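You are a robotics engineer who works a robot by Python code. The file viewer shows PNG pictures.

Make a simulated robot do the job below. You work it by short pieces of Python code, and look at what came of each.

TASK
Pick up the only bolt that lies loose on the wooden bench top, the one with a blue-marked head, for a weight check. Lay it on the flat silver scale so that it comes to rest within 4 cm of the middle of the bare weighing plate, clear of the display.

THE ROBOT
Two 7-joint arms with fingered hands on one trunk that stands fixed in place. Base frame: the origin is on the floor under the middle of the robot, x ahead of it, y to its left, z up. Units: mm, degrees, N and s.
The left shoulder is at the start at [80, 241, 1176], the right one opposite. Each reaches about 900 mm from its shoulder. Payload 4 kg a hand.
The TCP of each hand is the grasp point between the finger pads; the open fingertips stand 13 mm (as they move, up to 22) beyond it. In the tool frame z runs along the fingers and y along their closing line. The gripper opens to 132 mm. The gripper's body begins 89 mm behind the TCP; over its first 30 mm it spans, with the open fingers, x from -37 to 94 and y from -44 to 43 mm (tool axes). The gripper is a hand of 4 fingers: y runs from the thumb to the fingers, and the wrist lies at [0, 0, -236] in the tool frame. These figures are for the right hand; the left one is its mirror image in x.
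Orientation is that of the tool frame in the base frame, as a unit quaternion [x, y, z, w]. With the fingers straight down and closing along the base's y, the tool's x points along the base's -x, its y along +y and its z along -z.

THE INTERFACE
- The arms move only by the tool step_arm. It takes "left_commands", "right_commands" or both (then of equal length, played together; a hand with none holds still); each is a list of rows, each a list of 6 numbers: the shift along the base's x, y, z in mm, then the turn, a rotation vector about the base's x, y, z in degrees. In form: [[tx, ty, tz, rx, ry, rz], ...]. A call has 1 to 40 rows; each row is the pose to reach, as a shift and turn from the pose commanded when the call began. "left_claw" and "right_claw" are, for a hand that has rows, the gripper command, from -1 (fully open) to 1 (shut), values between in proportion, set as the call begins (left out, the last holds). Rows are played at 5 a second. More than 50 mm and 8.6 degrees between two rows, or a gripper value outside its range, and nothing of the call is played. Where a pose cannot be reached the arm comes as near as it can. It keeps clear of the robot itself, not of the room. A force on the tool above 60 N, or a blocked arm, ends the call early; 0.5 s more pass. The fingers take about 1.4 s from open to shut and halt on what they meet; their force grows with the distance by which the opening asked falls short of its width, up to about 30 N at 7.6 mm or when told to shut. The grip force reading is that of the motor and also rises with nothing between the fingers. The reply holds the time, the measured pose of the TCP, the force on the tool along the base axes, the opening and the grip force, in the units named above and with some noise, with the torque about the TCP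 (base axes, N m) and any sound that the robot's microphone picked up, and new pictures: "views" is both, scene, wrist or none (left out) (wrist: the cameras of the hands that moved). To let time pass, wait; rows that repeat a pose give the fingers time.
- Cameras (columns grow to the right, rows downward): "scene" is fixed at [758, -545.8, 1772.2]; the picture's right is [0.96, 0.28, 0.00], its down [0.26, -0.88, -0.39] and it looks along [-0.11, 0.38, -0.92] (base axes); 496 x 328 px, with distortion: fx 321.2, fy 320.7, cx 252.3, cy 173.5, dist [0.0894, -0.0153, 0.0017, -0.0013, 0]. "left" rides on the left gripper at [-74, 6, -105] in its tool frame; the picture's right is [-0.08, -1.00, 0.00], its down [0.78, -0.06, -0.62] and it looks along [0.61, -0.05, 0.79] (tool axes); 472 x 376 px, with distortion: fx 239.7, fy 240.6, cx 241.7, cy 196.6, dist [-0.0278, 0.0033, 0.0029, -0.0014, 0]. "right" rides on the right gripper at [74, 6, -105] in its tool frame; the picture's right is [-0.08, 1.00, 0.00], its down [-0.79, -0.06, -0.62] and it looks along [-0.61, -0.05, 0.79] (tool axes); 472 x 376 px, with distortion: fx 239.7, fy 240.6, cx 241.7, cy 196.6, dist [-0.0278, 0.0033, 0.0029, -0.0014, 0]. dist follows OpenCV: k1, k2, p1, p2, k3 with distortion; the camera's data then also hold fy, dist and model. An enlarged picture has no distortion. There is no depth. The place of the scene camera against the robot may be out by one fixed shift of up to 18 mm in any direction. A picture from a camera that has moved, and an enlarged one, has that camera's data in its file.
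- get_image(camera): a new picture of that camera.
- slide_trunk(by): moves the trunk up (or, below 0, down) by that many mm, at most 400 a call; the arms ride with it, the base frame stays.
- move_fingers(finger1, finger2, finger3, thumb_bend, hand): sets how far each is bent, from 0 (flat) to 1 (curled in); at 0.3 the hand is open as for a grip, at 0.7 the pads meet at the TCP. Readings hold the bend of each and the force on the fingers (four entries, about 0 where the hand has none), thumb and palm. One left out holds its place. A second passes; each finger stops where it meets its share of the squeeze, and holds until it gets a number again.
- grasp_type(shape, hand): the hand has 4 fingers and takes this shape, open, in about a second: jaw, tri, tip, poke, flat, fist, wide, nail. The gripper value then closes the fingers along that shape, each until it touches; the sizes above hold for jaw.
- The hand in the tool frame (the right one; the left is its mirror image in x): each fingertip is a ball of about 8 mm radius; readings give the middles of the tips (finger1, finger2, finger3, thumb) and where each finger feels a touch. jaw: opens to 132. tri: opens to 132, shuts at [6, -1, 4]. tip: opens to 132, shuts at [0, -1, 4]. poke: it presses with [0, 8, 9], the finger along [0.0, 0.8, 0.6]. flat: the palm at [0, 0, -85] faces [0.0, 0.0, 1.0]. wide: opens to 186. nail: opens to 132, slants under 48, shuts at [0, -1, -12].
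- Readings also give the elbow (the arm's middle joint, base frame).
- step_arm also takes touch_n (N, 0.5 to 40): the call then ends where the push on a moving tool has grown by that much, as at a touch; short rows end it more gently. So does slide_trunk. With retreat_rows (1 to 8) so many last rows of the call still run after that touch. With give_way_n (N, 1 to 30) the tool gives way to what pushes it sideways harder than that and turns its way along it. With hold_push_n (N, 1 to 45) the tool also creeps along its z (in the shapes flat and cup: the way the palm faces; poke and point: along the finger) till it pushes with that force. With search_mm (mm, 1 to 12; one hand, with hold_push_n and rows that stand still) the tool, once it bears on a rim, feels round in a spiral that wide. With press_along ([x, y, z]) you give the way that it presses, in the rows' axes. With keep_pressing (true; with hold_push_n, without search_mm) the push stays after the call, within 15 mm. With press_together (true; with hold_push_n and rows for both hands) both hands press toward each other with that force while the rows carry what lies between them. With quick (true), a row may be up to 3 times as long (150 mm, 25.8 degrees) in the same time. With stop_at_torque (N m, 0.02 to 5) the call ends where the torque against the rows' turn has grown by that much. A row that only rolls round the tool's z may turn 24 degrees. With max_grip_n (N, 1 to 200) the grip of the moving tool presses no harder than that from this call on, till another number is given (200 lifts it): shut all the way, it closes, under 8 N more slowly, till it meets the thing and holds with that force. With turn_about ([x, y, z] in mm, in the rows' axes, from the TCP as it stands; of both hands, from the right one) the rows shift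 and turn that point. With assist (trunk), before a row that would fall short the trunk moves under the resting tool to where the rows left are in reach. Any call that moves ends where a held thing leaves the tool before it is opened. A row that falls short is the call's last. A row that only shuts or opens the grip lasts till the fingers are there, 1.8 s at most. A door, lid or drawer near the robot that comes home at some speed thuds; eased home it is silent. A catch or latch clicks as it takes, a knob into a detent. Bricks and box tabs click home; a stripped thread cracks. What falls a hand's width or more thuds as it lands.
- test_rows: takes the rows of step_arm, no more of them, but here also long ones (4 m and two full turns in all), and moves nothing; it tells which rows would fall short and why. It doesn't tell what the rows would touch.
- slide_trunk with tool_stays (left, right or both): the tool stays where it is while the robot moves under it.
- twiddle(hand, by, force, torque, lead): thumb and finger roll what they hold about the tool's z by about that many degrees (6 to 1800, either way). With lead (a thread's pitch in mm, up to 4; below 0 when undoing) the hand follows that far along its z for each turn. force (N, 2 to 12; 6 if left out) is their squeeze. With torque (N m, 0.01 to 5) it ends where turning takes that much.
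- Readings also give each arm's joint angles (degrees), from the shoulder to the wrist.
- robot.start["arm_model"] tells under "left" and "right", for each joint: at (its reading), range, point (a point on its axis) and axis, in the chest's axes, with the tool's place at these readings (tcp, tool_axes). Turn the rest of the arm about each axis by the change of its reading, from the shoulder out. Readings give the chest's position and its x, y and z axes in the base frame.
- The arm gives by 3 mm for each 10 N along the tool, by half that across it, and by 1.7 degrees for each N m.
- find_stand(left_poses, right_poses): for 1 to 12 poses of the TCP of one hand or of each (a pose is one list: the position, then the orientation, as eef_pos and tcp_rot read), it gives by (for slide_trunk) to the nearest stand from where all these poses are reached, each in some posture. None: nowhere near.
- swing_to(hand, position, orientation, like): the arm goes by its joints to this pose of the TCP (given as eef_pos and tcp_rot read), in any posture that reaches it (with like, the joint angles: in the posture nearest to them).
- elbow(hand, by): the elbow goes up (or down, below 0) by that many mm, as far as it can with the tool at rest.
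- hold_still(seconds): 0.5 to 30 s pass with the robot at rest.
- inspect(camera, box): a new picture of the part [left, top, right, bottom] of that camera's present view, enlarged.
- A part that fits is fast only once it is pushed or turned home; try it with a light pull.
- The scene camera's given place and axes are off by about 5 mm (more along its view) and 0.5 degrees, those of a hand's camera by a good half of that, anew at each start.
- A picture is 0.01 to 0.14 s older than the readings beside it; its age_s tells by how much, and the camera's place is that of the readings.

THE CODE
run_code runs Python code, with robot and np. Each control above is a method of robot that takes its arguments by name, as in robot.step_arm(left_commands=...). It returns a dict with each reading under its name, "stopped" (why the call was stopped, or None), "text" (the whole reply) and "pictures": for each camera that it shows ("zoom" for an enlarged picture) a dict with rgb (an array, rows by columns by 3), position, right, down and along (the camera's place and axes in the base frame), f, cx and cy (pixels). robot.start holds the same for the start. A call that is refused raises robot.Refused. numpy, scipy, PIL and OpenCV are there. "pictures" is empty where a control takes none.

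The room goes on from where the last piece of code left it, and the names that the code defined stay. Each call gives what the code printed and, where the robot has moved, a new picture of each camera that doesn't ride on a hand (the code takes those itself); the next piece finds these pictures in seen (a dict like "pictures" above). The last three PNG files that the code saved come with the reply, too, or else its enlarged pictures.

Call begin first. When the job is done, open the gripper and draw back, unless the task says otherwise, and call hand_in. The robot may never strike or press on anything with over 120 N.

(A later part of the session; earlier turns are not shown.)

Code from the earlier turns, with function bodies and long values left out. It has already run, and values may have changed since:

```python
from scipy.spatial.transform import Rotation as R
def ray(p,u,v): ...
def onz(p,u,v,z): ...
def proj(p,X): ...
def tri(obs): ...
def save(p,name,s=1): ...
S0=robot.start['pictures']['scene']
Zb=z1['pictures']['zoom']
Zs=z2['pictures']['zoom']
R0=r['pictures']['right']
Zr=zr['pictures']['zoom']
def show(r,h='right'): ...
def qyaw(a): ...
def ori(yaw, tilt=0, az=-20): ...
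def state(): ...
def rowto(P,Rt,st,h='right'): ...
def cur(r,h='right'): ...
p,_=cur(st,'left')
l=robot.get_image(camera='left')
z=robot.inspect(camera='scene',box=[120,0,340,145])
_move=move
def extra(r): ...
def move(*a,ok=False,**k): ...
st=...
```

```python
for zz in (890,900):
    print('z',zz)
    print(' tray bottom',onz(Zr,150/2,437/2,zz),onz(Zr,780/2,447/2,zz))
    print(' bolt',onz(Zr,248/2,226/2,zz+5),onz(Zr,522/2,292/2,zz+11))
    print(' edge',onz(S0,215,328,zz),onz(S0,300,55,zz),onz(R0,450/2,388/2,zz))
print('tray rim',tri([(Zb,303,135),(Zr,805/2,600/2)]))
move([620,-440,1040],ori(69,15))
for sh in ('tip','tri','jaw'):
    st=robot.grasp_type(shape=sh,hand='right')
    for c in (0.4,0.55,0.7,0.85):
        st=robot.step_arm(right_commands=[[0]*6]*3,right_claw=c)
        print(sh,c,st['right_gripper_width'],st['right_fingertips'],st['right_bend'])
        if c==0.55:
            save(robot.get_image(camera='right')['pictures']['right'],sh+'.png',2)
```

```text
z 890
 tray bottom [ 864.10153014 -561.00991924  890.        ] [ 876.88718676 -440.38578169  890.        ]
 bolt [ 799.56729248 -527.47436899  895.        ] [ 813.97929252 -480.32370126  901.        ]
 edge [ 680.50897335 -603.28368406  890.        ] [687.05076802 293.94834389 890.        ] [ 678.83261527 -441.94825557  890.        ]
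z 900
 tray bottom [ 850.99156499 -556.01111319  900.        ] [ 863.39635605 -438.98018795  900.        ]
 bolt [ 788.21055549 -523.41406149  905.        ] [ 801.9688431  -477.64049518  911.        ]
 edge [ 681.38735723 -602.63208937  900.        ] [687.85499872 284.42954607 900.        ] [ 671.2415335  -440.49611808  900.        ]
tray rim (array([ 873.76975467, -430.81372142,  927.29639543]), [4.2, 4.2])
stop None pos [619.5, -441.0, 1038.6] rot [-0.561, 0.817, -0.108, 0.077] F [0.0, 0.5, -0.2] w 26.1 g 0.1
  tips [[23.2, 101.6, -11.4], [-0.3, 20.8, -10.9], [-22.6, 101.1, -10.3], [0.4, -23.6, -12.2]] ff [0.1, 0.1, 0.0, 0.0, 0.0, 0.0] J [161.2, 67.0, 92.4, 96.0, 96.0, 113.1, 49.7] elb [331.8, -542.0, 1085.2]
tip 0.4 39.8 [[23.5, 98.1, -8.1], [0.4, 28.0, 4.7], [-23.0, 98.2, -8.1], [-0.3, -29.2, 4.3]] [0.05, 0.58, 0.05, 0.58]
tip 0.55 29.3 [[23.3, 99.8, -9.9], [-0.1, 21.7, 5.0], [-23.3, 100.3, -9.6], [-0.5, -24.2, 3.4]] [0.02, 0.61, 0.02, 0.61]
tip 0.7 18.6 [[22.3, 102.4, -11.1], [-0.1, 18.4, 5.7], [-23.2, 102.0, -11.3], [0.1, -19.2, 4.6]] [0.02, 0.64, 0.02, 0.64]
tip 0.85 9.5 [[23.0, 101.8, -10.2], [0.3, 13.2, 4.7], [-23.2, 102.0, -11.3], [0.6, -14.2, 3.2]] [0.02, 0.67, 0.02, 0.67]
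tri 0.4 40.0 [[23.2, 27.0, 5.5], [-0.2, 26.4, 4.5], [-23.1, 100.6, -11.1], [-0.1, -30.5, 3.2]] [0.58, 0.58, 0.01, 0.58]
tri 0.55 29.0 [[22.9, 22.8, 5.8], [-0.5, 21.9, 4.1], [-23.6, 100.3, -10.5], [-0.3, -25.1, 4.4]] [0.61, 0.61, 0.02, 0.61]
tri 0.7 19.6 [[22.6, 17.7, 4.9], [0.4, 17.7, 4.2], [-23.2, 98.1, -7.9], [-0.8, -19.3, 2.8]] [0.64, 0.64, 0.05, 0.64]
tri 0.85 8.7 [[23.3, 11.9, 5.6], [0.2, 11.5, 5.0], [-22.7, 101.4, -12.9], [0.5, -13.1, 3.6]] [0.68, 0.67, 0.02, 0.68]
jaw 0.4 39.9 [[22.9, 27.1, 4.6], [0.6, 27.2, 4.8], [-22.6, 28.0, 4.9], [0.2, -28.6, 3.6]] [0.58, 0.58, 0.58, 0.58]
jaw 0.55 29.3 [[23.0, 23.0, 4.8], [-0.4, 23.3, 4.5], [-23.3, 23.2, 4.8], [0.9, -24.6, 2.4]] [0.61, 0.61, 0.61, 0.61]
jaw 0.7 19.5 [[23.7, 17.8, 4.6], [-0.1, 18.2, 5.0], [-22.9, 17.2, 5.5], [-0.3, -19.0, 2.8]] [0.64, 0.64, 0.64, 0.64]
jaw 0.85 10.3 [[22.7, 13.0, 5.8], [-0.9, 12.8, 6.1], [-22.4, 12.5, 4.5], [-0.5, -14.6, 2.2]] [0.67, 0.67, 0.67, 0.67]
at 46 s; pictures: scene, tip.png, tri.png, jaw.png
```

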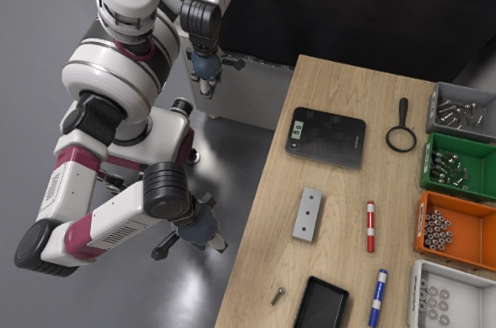

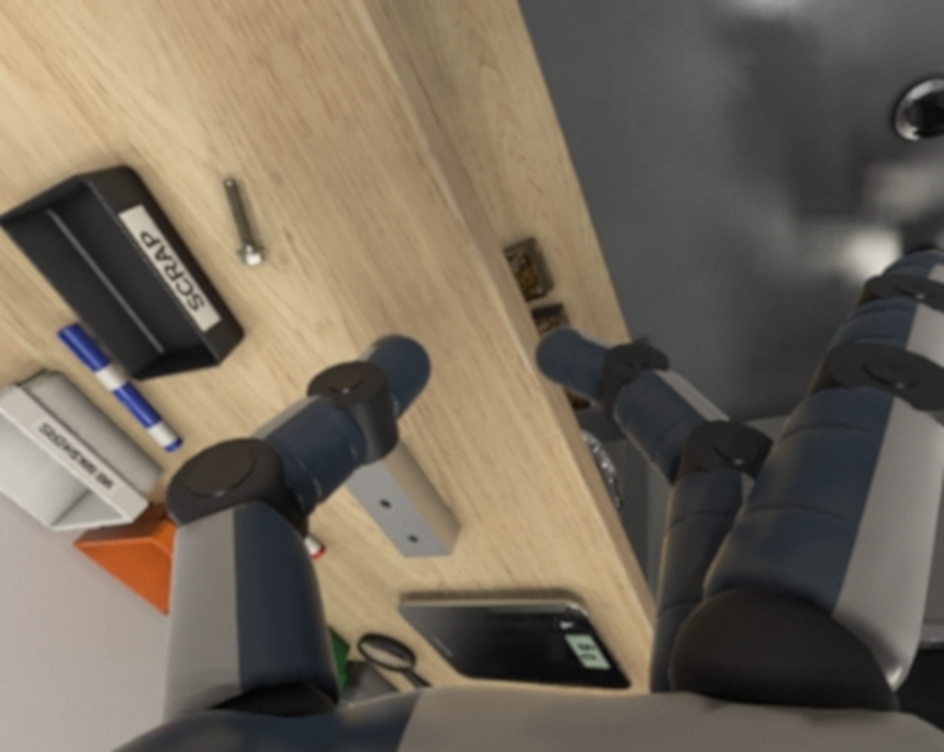

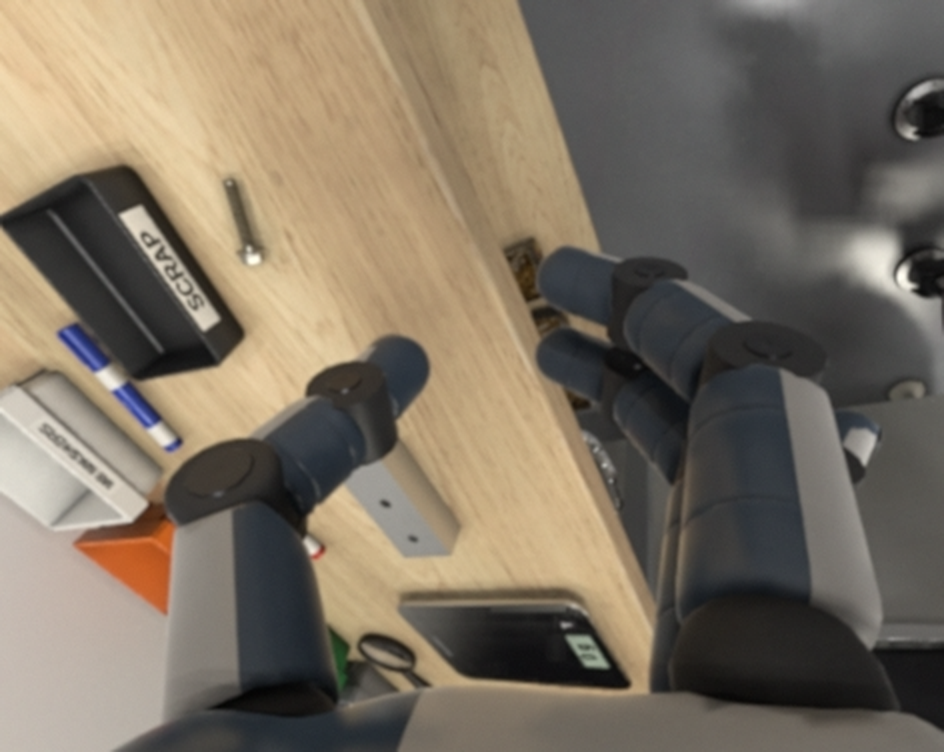

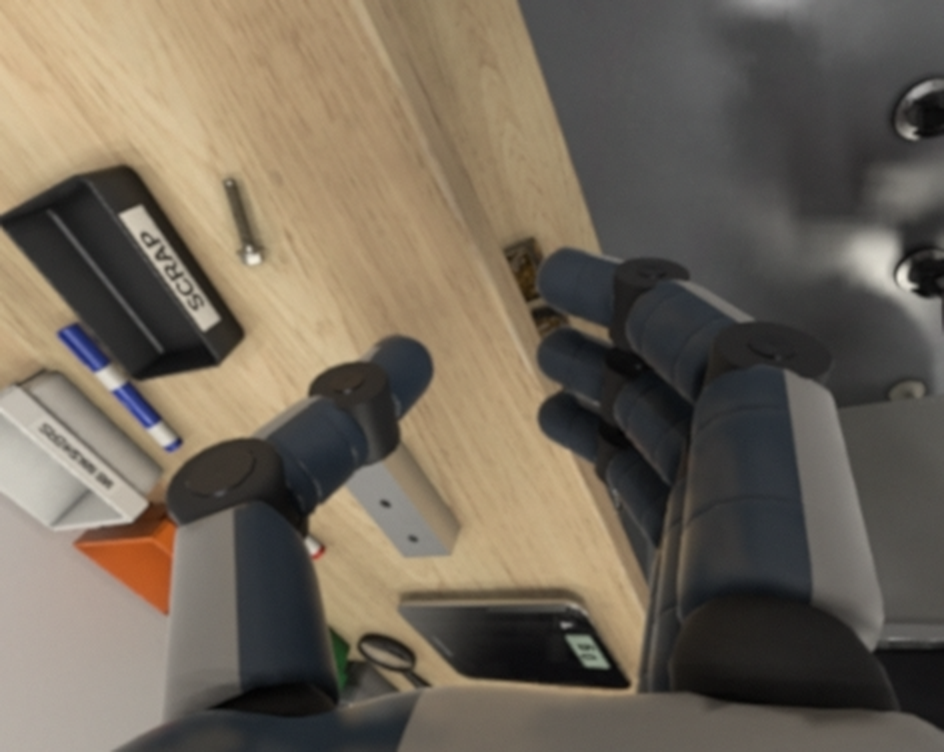

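```python
def zoom_at(X,cam='right',half=40,name=None,s=2):
    p=robot.get_image(camera=cam)['pictures'][cam]
    u,v=proj(p,X);H,W=p['rgb'].shape[:2]
    hw=half;hh=half*H/W
    u=np.clip(u,hw,W-hw);v=np.clip(v,hh,H-hh)
    zz=robot.inspect(camera=cam,box=[int(u-hw),int(v-hh),int(u+hw),int(v+hh)])['pictures']['zoom']
    if name: save(zz,name,s)
    return p,zz
st=robot.step_arm(right_commands=[[0]*6]*3,right_claw=0.55)
R1,Z1=zoom_at([805,-500,900],name='a.png')
move([790,-500,985],ori(69,15))
R2,Z2=zoom_at([805,-500,900],name='b.png',half=50)
save(R2,'c.png',2)
```

```text
stop None pos [789.9, -500.1, 986.4] rot [-0.561, 0.818, -0.107, 0.073] F [0.5, 0.6, 0.3] w 27.9 g 0.0
  tips [[23.5, 23.3, 6.1], [0.3, 22.9, 5.9], [-22.8, 22.7, 5.6], [-0.3, -24.1, 4.3]] ff [0.0, 0.0, 0.0, 0.1, 0.0, 0.1] J [150.5, 45.9, 85.9, 49.2, 87.9, 97.7, 22.9] elb [436.1, -467.1, 1099.7]
at 49 s; pictures: scene, a.png, b.png, c.png
```

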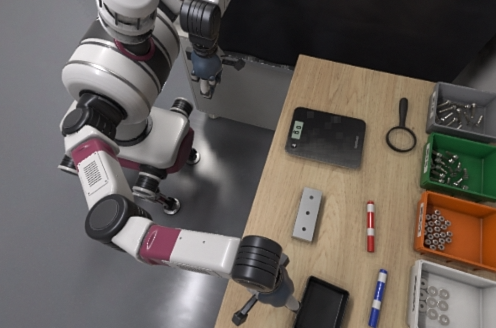

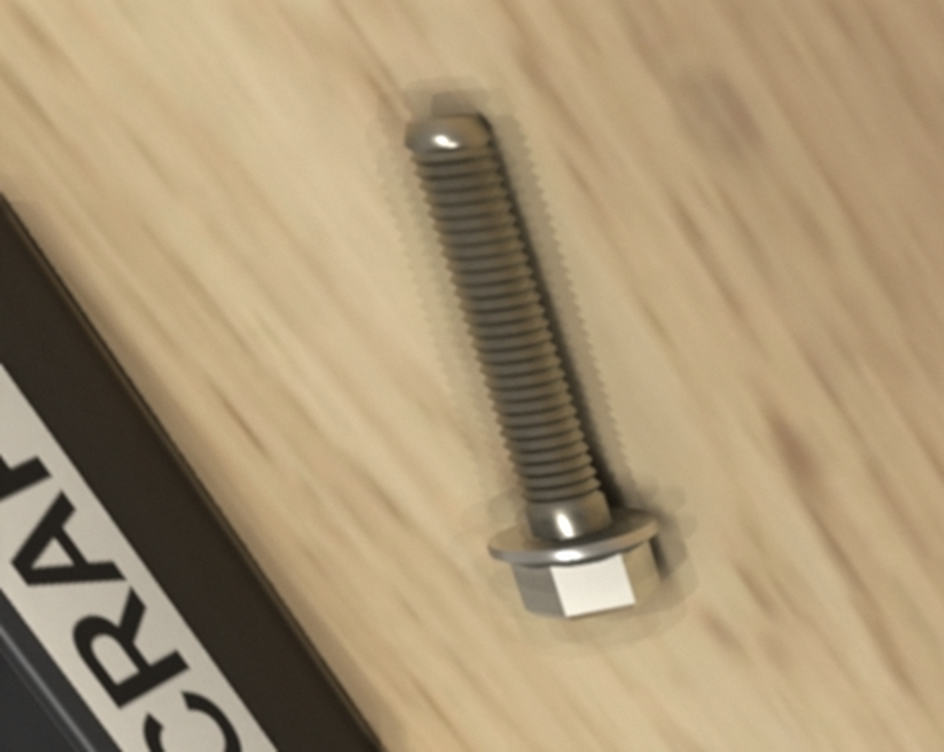

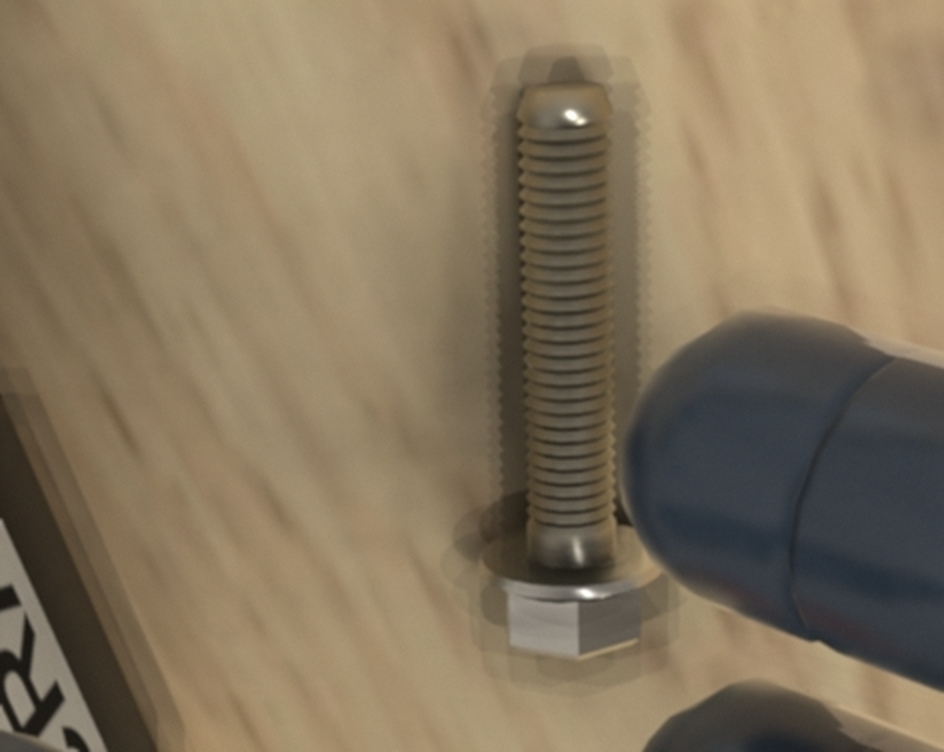

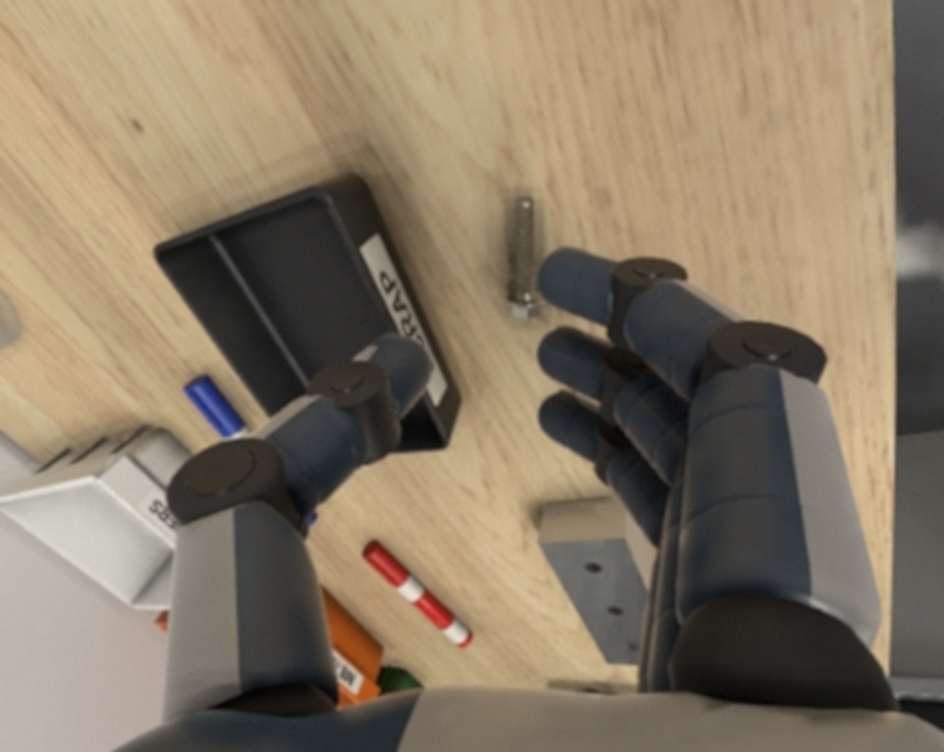

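```python
tip,e=tri([(Z1,445/2,125/2),(Z2,565/2,97/2),(Zr,252/2,225/2)]);print(tip,e)
fl,e=tri([(Z1,573/2,537/2),(Z2,574/2,562/2),(Zr,481/2,285/2)]);print(fl,e)
print(tri([(Z1,445/2,125/2),(Z2,565/2,97/2)]),tri([(Z1,573/2,537/2),(Z2,574/2,562/2)]))
d=fl-tip;print(np.linalg.norm(d),np.degrees(np.arctan2(d[1],d[0])))
dist=np.linalg.norm(fl-Z2['position']);print('dia',np.linalg.norm(onz(Z2,524/2,330/2,903)-onz(Z2,611/2,330/2,903)),'flange',np.linalg.norm(onz(Z1,489/2,550/2,fl[2])-onz(Z1,657/2,520/2,fl[2])))
print('spot',tri([(Z1,715/2,115/2),(Zr,283/2,97/2),(R2,600/2,196/2)]))
print('tray',onz(Z1,0,195/2,895),onz(Z1,380/2,745/2,895),onz(Z2,0,395/2,895),onz(Z2,155/2,720/2,895))
print('rim',tri([(R1,220/2,362/2),(R2,445/2,447/2),(Zr,805/2,600/2)]))
```

```text
[ 785.86489316 -521.37249554  905.38348577] [1.8, 0.5, 1.4]
[ 799.72108552 -484.3191979   909.40254728] [1.3, 0.4, 1.2]
(array([ 787.47628134, -520.717186  ,  901.5105623 ]), [0.1, 0.1]) (array([ 800.7947981 , -483.60531709,  906.76811962]), [0.0, 0.0])
39.76297006083737 69.49656494527407
dia 7.653657135013229 flange 22.87749645019404
spot (array([ 760.16697183, -511.39887512,  900.86306558]), [1.7, 1.3, 0.5])
tray [ 852.83003341 -537.37648656  895.        ] [ 859.86164441 -472.03417297  895.        ] [ 853.25713549 -513.26784554  895.        ] [ 856.06115782 -475.29925438  895.        ]
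rim (array([ 859.00741361, -433.60518979,  933.74734356]), [1.7, 0.2, 1.8])
at 49 s; pictures: none, as the robot has not moved
```

```python
for zz in (915,925):
    C=[onz(Zs,u,v,zz) for u,v in ((120,68),(353,113),(329,275),(85,218))]
    print(np.round(C),np.mean(C,0))
G=np.array([796,-496,912.])
pre=[rowto([790,-500,986],ori(159,15),st)]
def tst(poses):
    rows=[];prev=None
    rows=[rowto(P,Rt,st) for P,Rt in poses]
    return robot.test_rows(right_commands=rows)['text'].split('\n')[0]
move([770,-490,1000],ori(159,15))
for t in (3,5,7,9):
    print(t,tst([([770,-490,1000],ori(250,15)),(G+[0,0,40],ori(250,t+3)),(G,ori(250,t))]))
for t in (8,11,14,17):
    print(t,tst([([770,-490,1000],ori(250,15)),([780,-250,1010],ori(265,18,0)),([820,-30,980],ori(280,t+5,17)),([845,-20,935],ori(280,t,17))]))
```

```text
[[ 719.   65.  915.]
 [ 946.   77.  915.]
 [ 950.  -98.  915.]
 [ 726. -104.  915.]] [835.21297421 -14.9431332  915.        ]
[[ 720.   58.  925.]
 [ 943.   70.  925.]
 [ 948. -103.  925.]
 [ 727. -109.  925.]] [834.31221623 -21.13605045 925.        ]
stop None pos [771.5, -489.9, 1002.5] rot [0.975, -0.181, 0.129, 0.022] F [-0.3, 0.7, 1.0] w 27.9 g 0.1
  tips [[23.5, 23.3, 6.1], [0.3, 22.9, 5.9], [-22.8, 22.7, 5.6], [-0.3, -24.1, 4.3]] ff [0.0, 0.0, 0.0, 0.1, 0.1, 0.1] J [153.2, 49.1, 86.6, 56.6, 88.4, 100.2, -63.0] elb [421.3, -481.0, 1098.9]
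3 every row is in reach
5 every row is in reach
7 every row is in reach
9 every row is in reach
8 right hand would fall short: row 4 (row 4: the arm is stretched; short by 12.0 mm and 1.0 degrees; no clear posture reaches the last pose from here; it does with the tool turned by [3.0, -15.0, 0.0] degrees about the base axes; with assist the robot looks for a place from which the rows are in reach)
11 every row is in reach
14 every row is in reach
17 every row is in reach
at 52 s; pictures: scene
```

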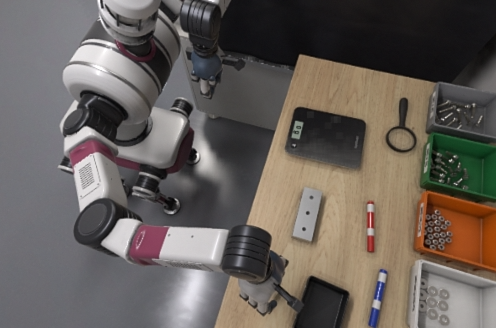

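```python
move([775,-490,990],ori(250,13))
st=robot.grasp_type(shape='tip',hand='right');extra(st)
st=robot.step_arm(right_commands=[[0]*6]*6,right_claw=0.62);show(st)
move([790,-494,962],ori(250,9),step=15,hold=2)
R3,Z3=zoom_at([795,-500,904],name='a.png',half=70);save(R3,'b.png',2)
print(proj(Z3,[787.5,-520.7,901.5])*2,proj(Z3,[800.8,-483.6,906.8])*2)
```

```text
stop None pos [773.8, -490.3, 989.1] rot [0.813, 0.571, 0.065, 0.093] F [-0.7, 0.7, -0.1] w 27.9 g 0.0
  tips [[23.5, 23.3, 6.1], [0.3, 22.9, 5.9], [-22.8, 22.7, 5.6], [-0.3, -24.1, 4.3]] ff [0.0, 0.1, 0.1, 0.0, 0.0, 0.1] J [152.5, 47.8, 84.7, 54.0, 90.0, 99.9, -155.4] elb [431.0, -473.8, 1101.1]
stop None pos [773.9, -490.3, 989.1] rot [0.813, 0.571, 0.065, 0.093] F [-0.6, -1.2, 0.4] w 25.1 g 0.0
  tips [[23.3, 103.3, -12.9], [-0.9, 19.5, 5.3], [-23.7, 103.3, -11.8], [0.1, -22.1, 2.6]] ff [0.0, 0.0, 0.0, 0.0, 0.1, 0.1] J [152.5, 47.8, 84.7, 54.0, 90.0, 99.9, -155.2] elb [431.0, -473.8, 1101.1]
stop None pos [790.3, -493.9, 962.1] rot [0.816, 0.573, 0.044, 0.067] F [-0.1, 0.0, 0.2] w 25.1 g 0.1
  tips [[23.3, 103.3, -12.9], [-0.9, 19.5, 5.3], [-23.7, 103.3, -11.8], [0.1, -22.1, 2.6]] ff [0.0, 0.0, 0.1, 0.0, 0.0, 0.0] J [149.0, 42.6, 83.9, 43.1, 91.2, 99.7, -160.6] elb [454.2, -449.7, 1093.7]
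[489.7782795  544.27652558] [465.72309642 238.40519892]
at 62 s; pictures: scene, a.png, b.png
```

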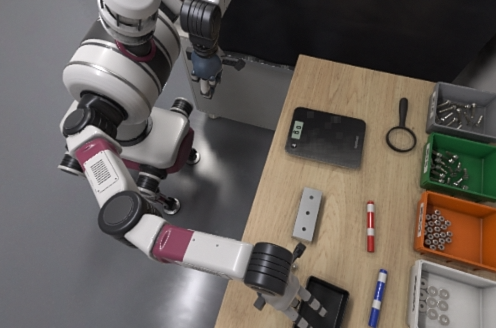

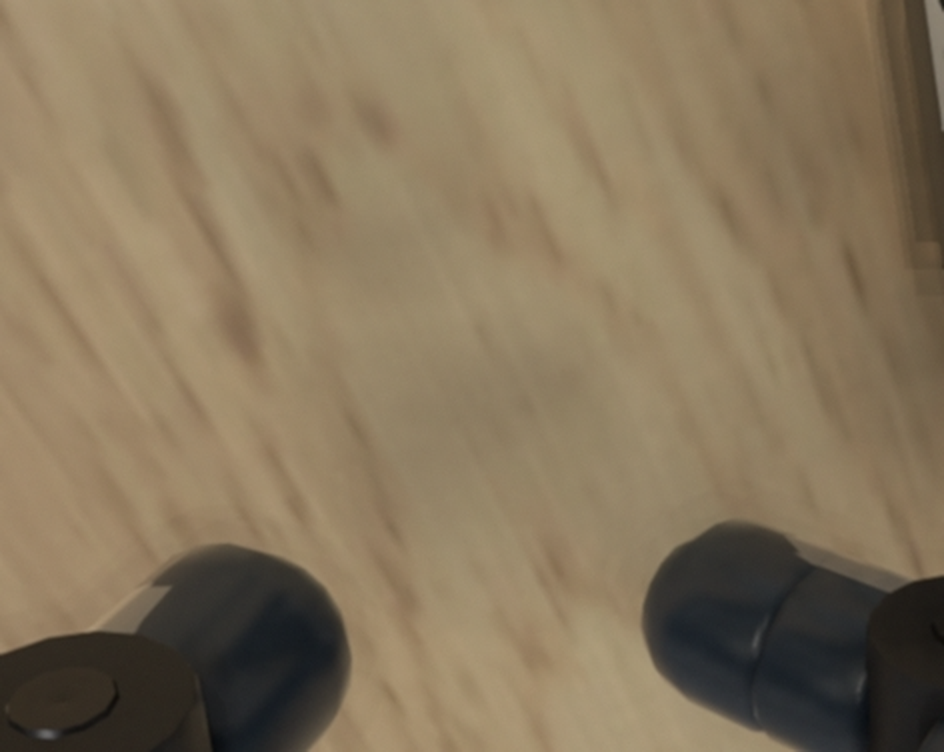

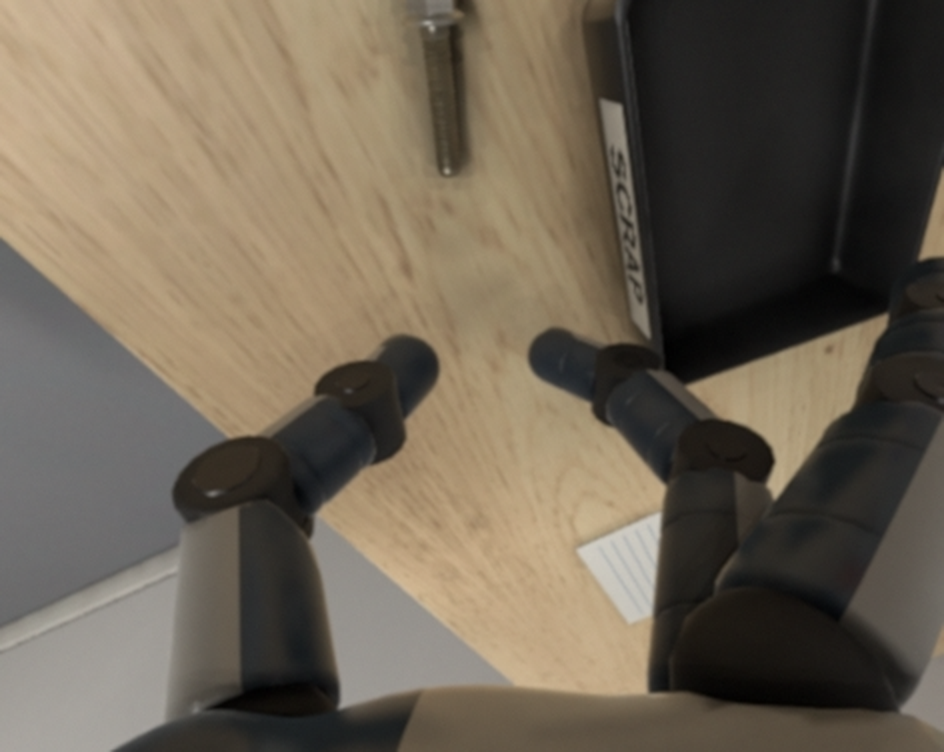

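```python
print({k:v for k,v in R3.items() if k!='rgb'})
print('bolt tip',onz(R3,447/2,172/2,903),'flange',onz(R3,438/2,15/2,907))
print('spot',onz(Z3,235/2,320/2,899))
print('tray rim corner',onz(R3,672/2,378/2,934),' earlier',onz(R2,322/2,190/2,934),onz(R2,445/2,447/2,934))
print('edge',onz(R3,0,240/2,899),onz(R3,510/2,680/2,899))
print('finger tip',proj(R3,cur(st)[0]+cur(st)[1].apply(st['right_fingertips'][1]))*2)
r=robot.get_image(camera='right');save(r['pictures']['right'],'a.png',2)
z=robot.inspect(camera='scene',box=[230,220,392,328]);save(z['pictures']['zoom'],'b.png',2)
```

```text
{'position': array([ 804.4, -421.1, 1065.4]), 'right': array([ 0.8989, -0.4082,  0.1594]), 'down': array([-0.4163, -0.6815,  0.6019]), 'along': array([-0.1371, -0.6075, -0.7825]), 'f': 239.7, 'cx': 241.7, 'cy': 196.6, 'fy': 240.6, 'dist': array([-0.0278,  0.0033,  0.0029, -0.0014,  0.    ]), 'model': 'radial', 'age_s': 0.032}
bolt tip [ 802.52770735 -460.40771935  903.        ] flange [ 818.21980054 -423.54695912  907.        ]
spot [ 774.57746641 -483.04273225  899.        ]
tray rim corner [ 845.68769168 -553.98039084  934.        ]  earlier [ 843.44113155 -556.37538773  934.        ] [ 858.70635467 -434.06620287  934.        ]
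edge [ 669.48295055 -415.23956615  899.        ] [ 669.18832234 -839.39428171  899.        ]
finger tip [556.89684806 354.79367918]
at 62 s; pictures: a.png, b.png
```

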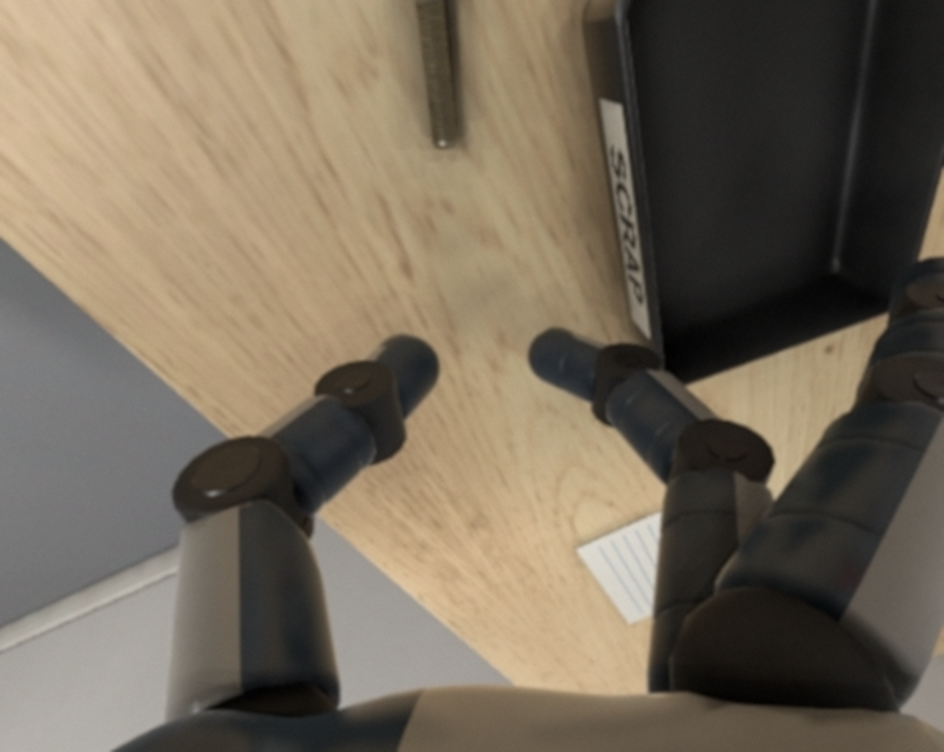

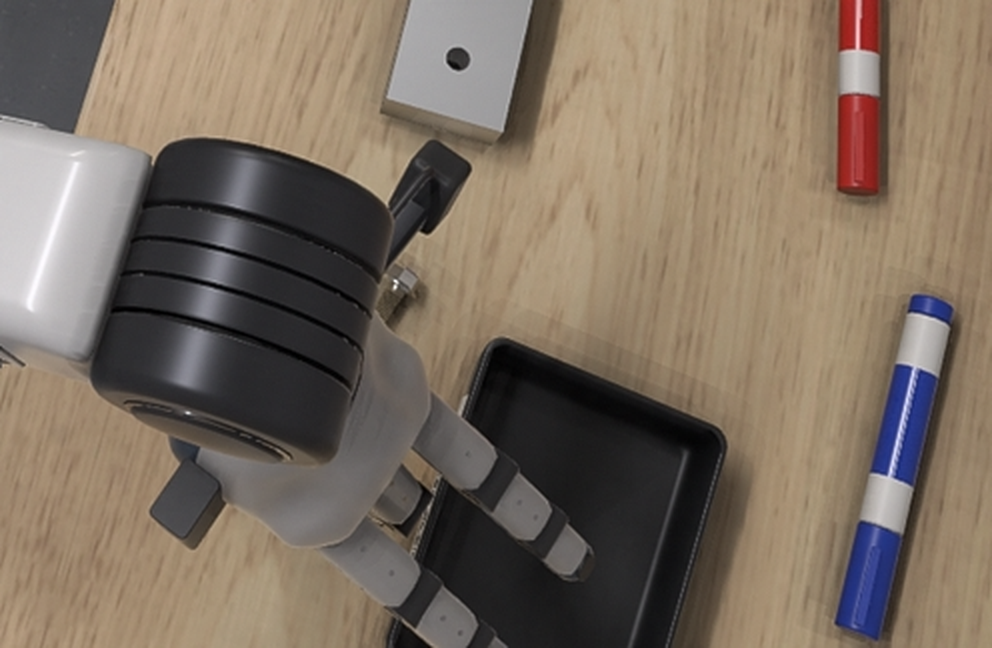

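```python
move([790,-420,1000],ori(250,13),step=20,hold=2)
st=robot.hold_still(seconds=2);extra(st)
R4,Z4=zoom_at([813,-430,904],name='a.png',half=50)
st=robot.hold_still(seconds=3);extra(st)
R5,Z5=zoom_at([813,-430,904],name='b.png',half=50);save(R5,'c.png',2)
```

```text
stop None pos [790.9, -423.6, 1000.1] rot [0.814, 0.57, 0.067, 0.09] F [0.0, -0.8, 0.6] w 25.1 g 0.0
  tips [[23.3, 103.3, -12.9], [-0.9, 19.5, 5.3], [-23.7, 103.3, -11.8], [0.1, -22.1, 2.6]] ff [0.0, 0.0, 0.1, 0.1, 0.0, 0.0] J [152.7, 41.9, 85.1, 55.2, 92.0, 100.5, -147.7] elb [452.1, -446.5, 1109.5]
at 68 s; pictures: scene, a.png, b.png, c.png
```

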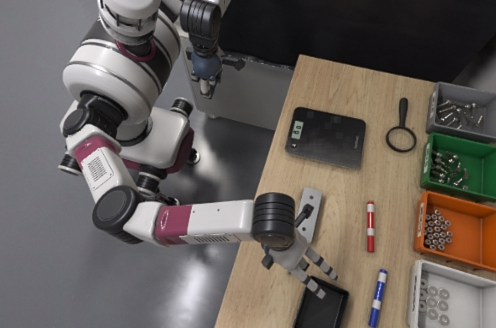

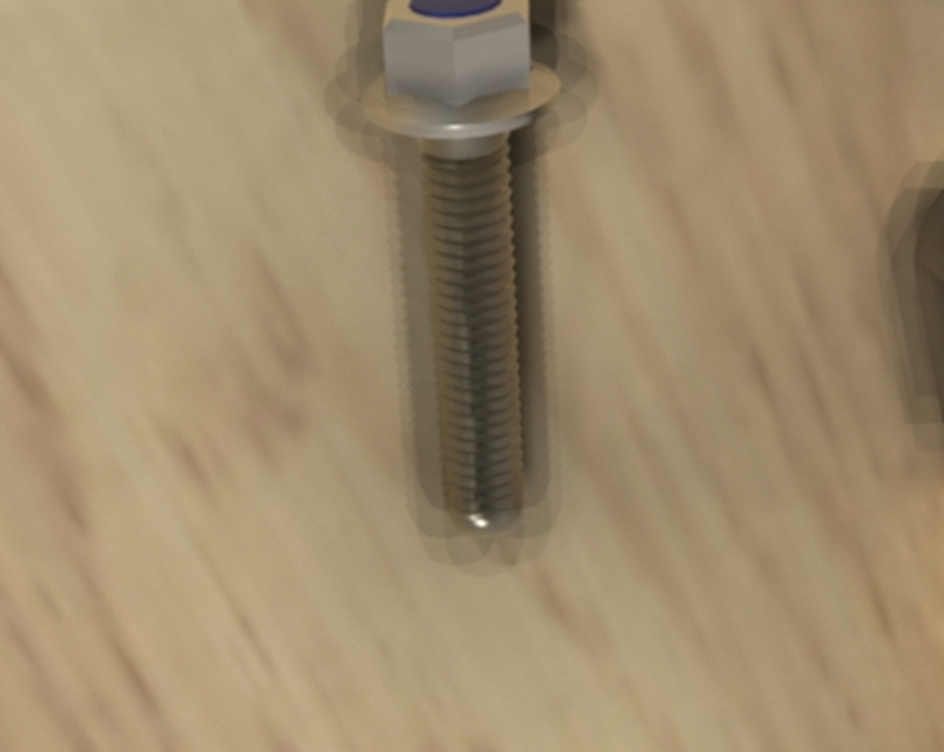

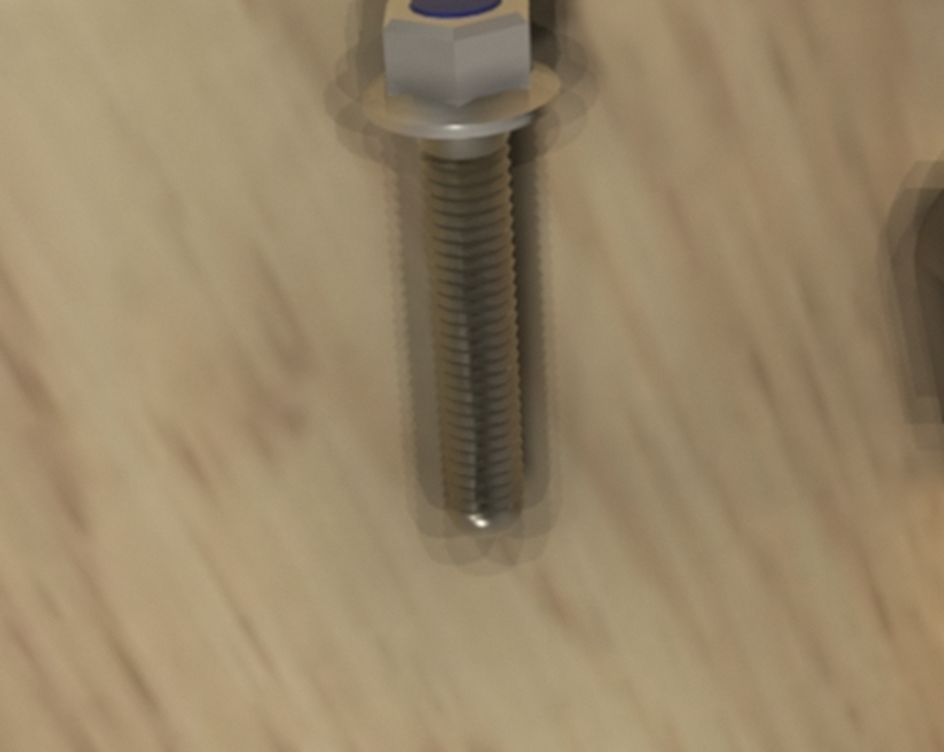

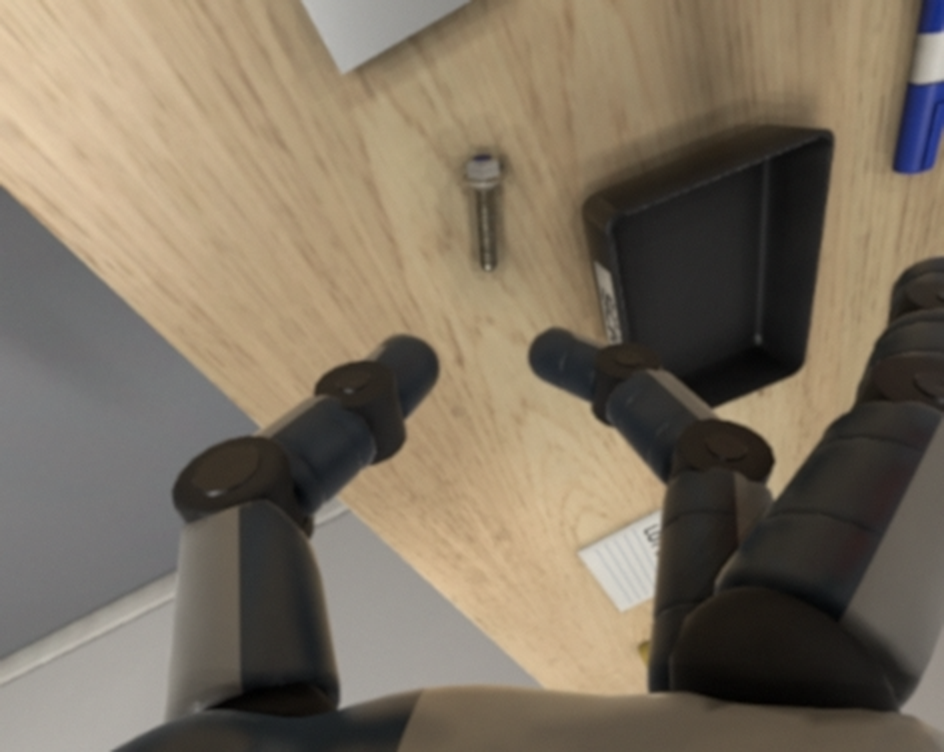

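```python
tip=onz(Z5,484/2,520/2,903);fl=onz(Z5,461/2,97/2,907.5);print(tip,fl,np.linalg.norm(fl-tip),np.degrees(np.arctan2(*(fl-tip)[[1,0]])))
Z6=robot.inspect(camera='right',box=[215,45,425,212])['pictures']['zoom'];save(Z6,'a.png',2)
move([790,-390,1010],ori(205,13),hold=2)
move([790,-420,1000],ori(160,13),hold=2)
R7,Z7=zoom_at([835,-430,910],name='b.png',half=85);save(R7,'c.png',2)
```

```text
[ 807.87690471 -442.90466029  903.        ] [ 821.31139163 -405.66483973  907.5       ] 39.843941498426915 70.16278935950957
stop None pos [789.7, -386.4, 1007.3] rot [0.971, 0.211, 0.093, 0.061] F [-0.2, -0.4, -0.2] w 25.1 g 0.1
  tips [[23.3, 103.3, -12.9], [-0.9, 19.5, 5.3], [-23.7, 103.3, -11.8], [0.5, -22.7, 3.9]] ff [0.0, 0.1, 0.0, 0.0, 0.0, 0.0] J [153.1, 39.9, 87.8, 58.2, 91.2, 102.9, -97.2] elb [455.4, -437.6, 1111.4]
stop None pos [788.5, -417.6, 1002.1] rot [0.979, -0.171, 0.111, 0.018] F [0.6, 0.1, 0.7] w 25.1 g 0.0
  tips [[23.3, 103.3, -12.9], [-0.9, 19.5, 5.3], [-23.7, 103.3, -11.8], [0.5, -22.7, 3.9]] ff [0.0, 0.1, 0.0, 0.1, 0.1, 0.0] J [153.1, 42.3, 86.6, 56.6, 91.0, 101.6, -57.0] elb [449.8, -450.8, 1105.8]
at 73 s; pictures: scene, a.png, b.png, c.png
```

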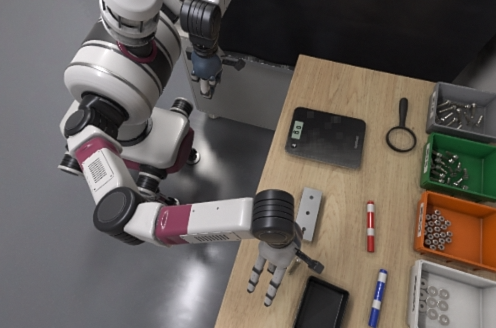

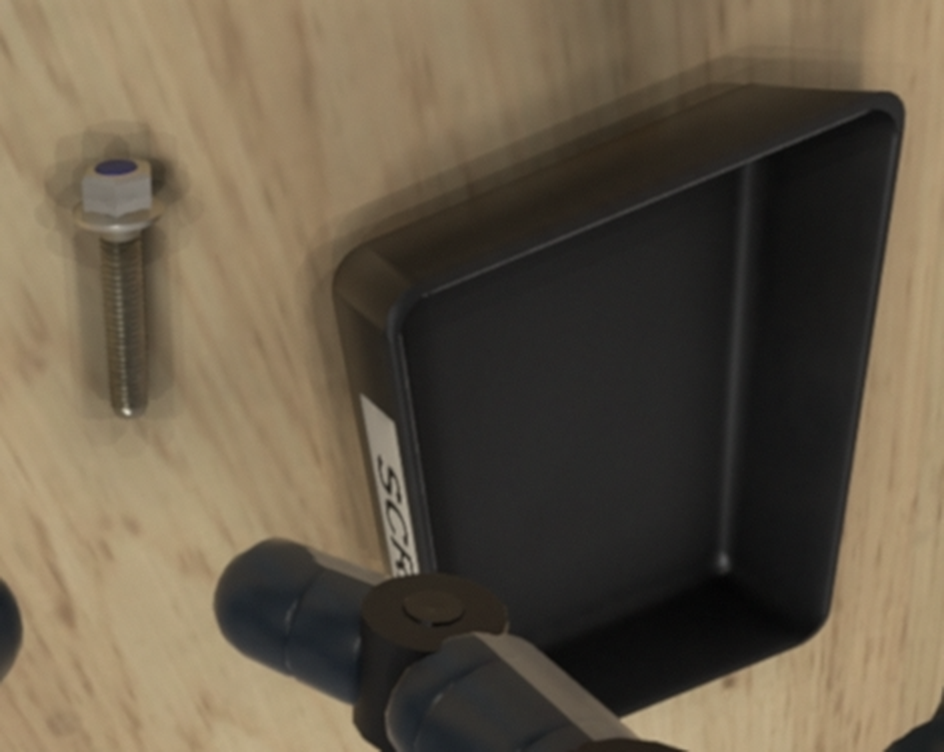

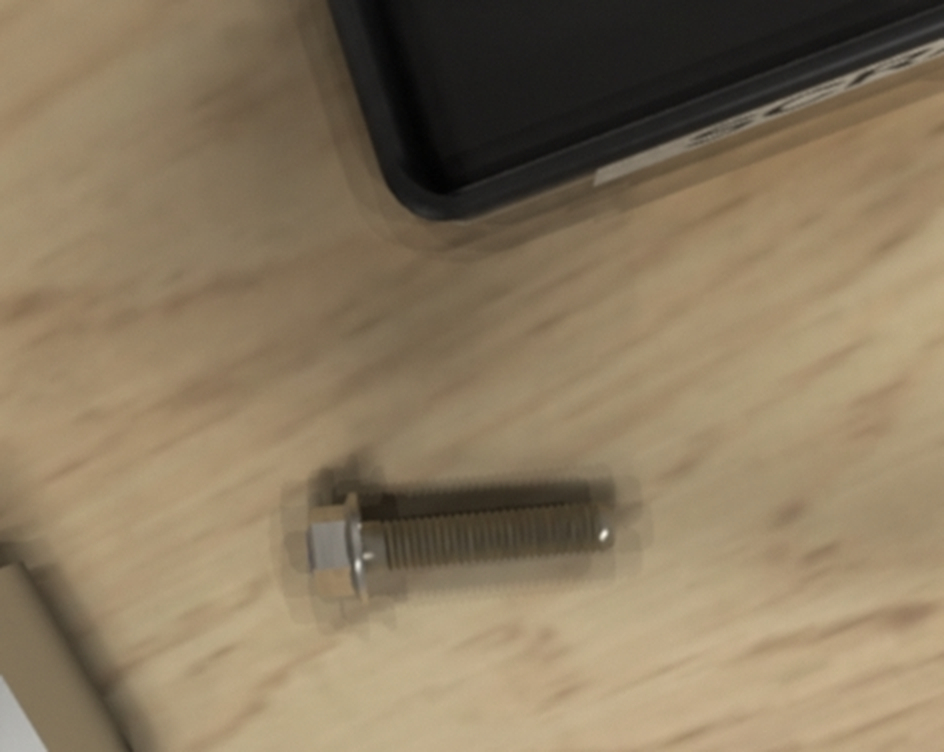

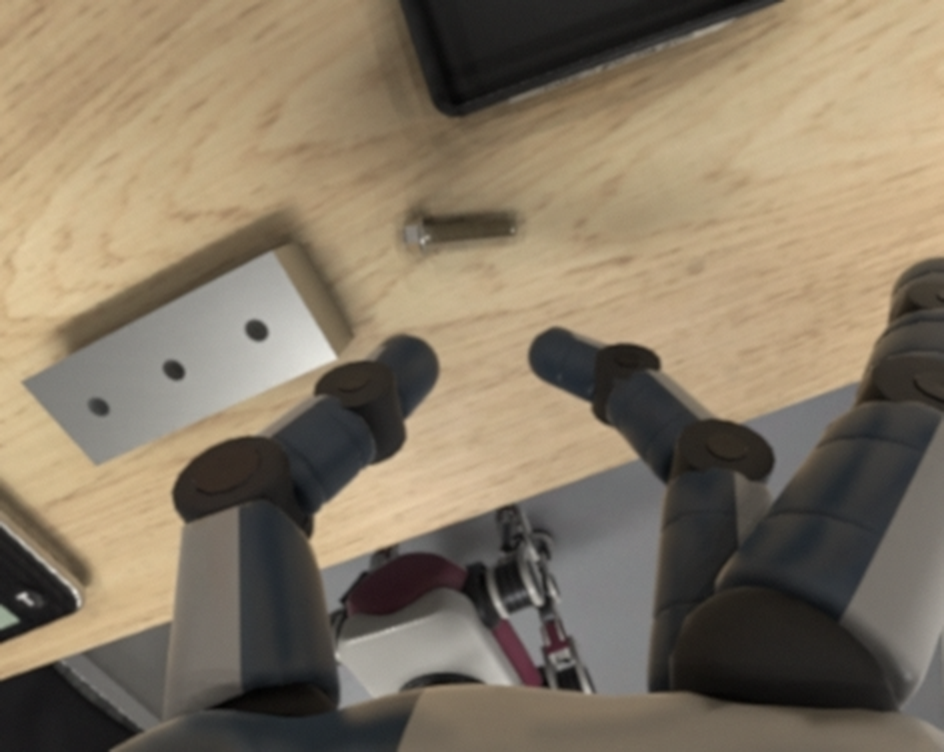

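```python
print(tri([(Z5,484/2,520/2),(Z7,609/2,526/2)]),tri([(Z5,461/2,97/2),(Z7,358/2,549/2)]))
print('z-plane',onz(Z7,609/2,526/2,903),onz(Z7,358/2,549/2,907.5))
print('rim corner',tri([(Z6,403/2,302/2),(Z7,432/2,196/2)]))
for zz in (930,934):
  print([np.round(onz(Z6,u/2,v/2,zz),1).tolist() for u,v in ((388,330),(420,289),(880,92),(903,112),(829,615),(420,560))])
print('base',[np.round(onz(Z6,u/2,v/2,899),1).tolist() for u,v in ((333,290),(360,245),(745,84))], onz(Z7,432/2,220/2,899))
print('block',onz(R7,292/2,243/2,899),onz(R7,352/2,335/2,899),onz(R7,275/2,251/2,925))
# finger capsule model (tool frame), at ~25 mm opening
def toolpt(u,v,x):
    d=cur(st)[1].inv().apply(ray(R7,u/2,v/2)[1]);o=cur(st)[1].inv().apply(R7['position']-cur(st)[0]);return o+d*(x-o[0])/d[0]
print(toolpt(350,382,9),toolpt(225,473,11),toolpt(628,355,9),toolpt(724,443,11))
```

```text
(array([ 807.99475227, -440.95472006,  906.87419973]), [0.3, 0.3]) (array([ 821.17786076, -404.27700615,  911.77114316]), [0.4, 0.4])
z-plane [ 807.84313205 -440.85236704  903.        ] [ 821.29522597 -403.39832061  907.5       ]
rim corner (array([ 857.25771439, -435.4727116 ,  932.49620661]), [0.8, 0.8])
[[855.0, -440.0, 930.0], [862.4, -435.8, 930.0], [948.7, -444.1, 930.0], [953.3, -449.9, 930.0], [940.8, -567.2, 930.0], [848.4, -491.6, 930.0]]
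[[853.7, -437.9, 934.0], [860.9, -433.8, 934.0], [945.3, -441.9, 934.0], [949.7, -447.5, 934.0], [937.6, -562.2, 934.0], [847.3, -488.3, 934.0]]
base [[856.3, -442.5, 899.0], [864.1, -436.7, 899.0], [946.2, -445.5, 899.0]] [ 857.99557693 -433.42189864  899.        ]
block [ 842.25066021 -346.45751673  899.        ] [ 793.36084269 -349.15231306  899.        ] [ 841.35914313 -349.50733556  925.        ]
[  9.         -29.8792991  -12.87771717] [ 11.         -47.16290577 -42.59831025] [ 9.         37.0980236  -9.14418734] [ 11.          46.51297816 -42.19443097]
at 73 s; pictures: none, as the robot has not moved
```

```python
def ori2(yaw,tilt,lean):
    # lean: fingers point toward tool +x (turn about tool y); tilt: about horizontal axis so fingers point toward the thumb side
    return R.from_euler('z',yaw,degrees=True)*R.from_euler('x',-tilt,degrees=True)*R.from_quat([0,1,0,0])*R.from_euler('y',lean,degrees=True)
Rg=ori2(76,4,18);print(np.round(Rg.as_matrix(),2))
tip=np.array([808,-442,904.]);fl=np.array([821.3,-404.7,908.5]);ax=(fl-tip)/np.linalg.norm(fl-tip)
Gp=fl-11*ax
mid=np.array([0,-1,4.3])
def tcp_for(Pm,Rt): return np.array(Pm)-Rt.apply(mid)
Pg=tcp_for([Gp[0],Gp[1],909.5],Rg);print(Gp,Pg)
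for nm,t in dict(f1=[23.3,103,-12],f3=[-23.5,103,-12],f2=[0,19.5,5.3],th=[0,-22.4,3.3],thj=[0,-30,-13],thm=[0,-47,-42.6],thrim=[0,-36,-23]).items(): print(nm,np.round(Pg+Rg.apply(t),1))
print(tst([([790,-420,990],ori2(76,10,15)),(Pg+[0,0,35],ori2(76,6,18)),(Pg,Rg),(Pg-[0,0,6],Rg),(Pg+[0,0,35],Rg)]))
move([790,-420,995],ori2(76,11,14))
move(tcp_for([Gp[0],Gp[1],950],ori2(76,6,18)),ori2(76,6,18),step=15,hold=2)
R8,Z8=zoom_at(Gp,name='a.png',half=85);save(R8,'b.png',2)
print(proj(Z8,tip)*2,proj(Z8,fl)*2)
```

```text
[[-0.25 -0.97 -0.01]
 [-0.92  0.24 -0.32]
 [ 0.31 -0.07 -0.95]]
[ 817.6292037  -414.99478963  907.25800125] [ 816.70593256 -413.39514064  913.50982463]
f1 [ 711.3 -406.1  924.9]
f3 [ 723.  -363.2  910.5]
f2 [ 797.8 -410.4  907.1]
th [ 838.4 -419.8  911.9]
thj [ 845.9 -416.5  927.9]
thm [ 862.6 -411.3  957.2]
thrim [ 851.8 -414.8  937.8]
every row is in reach
stop None pos [791.8, -422.7, 993.9] rot [-0.599, 0.785, -0.15, -0.04] F [0.3, -0.4, -0.3] w 25.1 g 0.1
  tips [[23.3, 103.3, -12.9], [-0.9, 19.5, 5.3], [-23.7, 103.3, -11.8], [0.5, -22.7, 3.9]] ff [0.0, 0.0, 0.1, 0.0, 0.0, 0.0] J [153.5, 36.0, 80.8, 53.4, 84.8, 105.5, 27.7] elb [472.3, -419.5, 1116.7]
stop None pos [815.0, -411.9, 953.6] rot [-0.601, 0.783, -0.136, -0.089] F [0.1, -0.4, -0.7] w 25.1 g 0.1
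  tips [[23.3, 103.3, -12.9], [-0.9, 19.5, 5.3], [-23.7, 103.3, -11.8], [0.5, -22.7, 3.9]] ff [0.0, 0.0, 0.0, 0.0, 0.0, 0.0] J [148.0, 26.5, 78.3, 38.3, 84.0, 104.9, 21.5] elb [504.1, -366.3, 1096.5]
[486.18442273 148.79016558] [471.4656951  467.06183576]
at 78 s; pictures: scene, a.png, b.png
```

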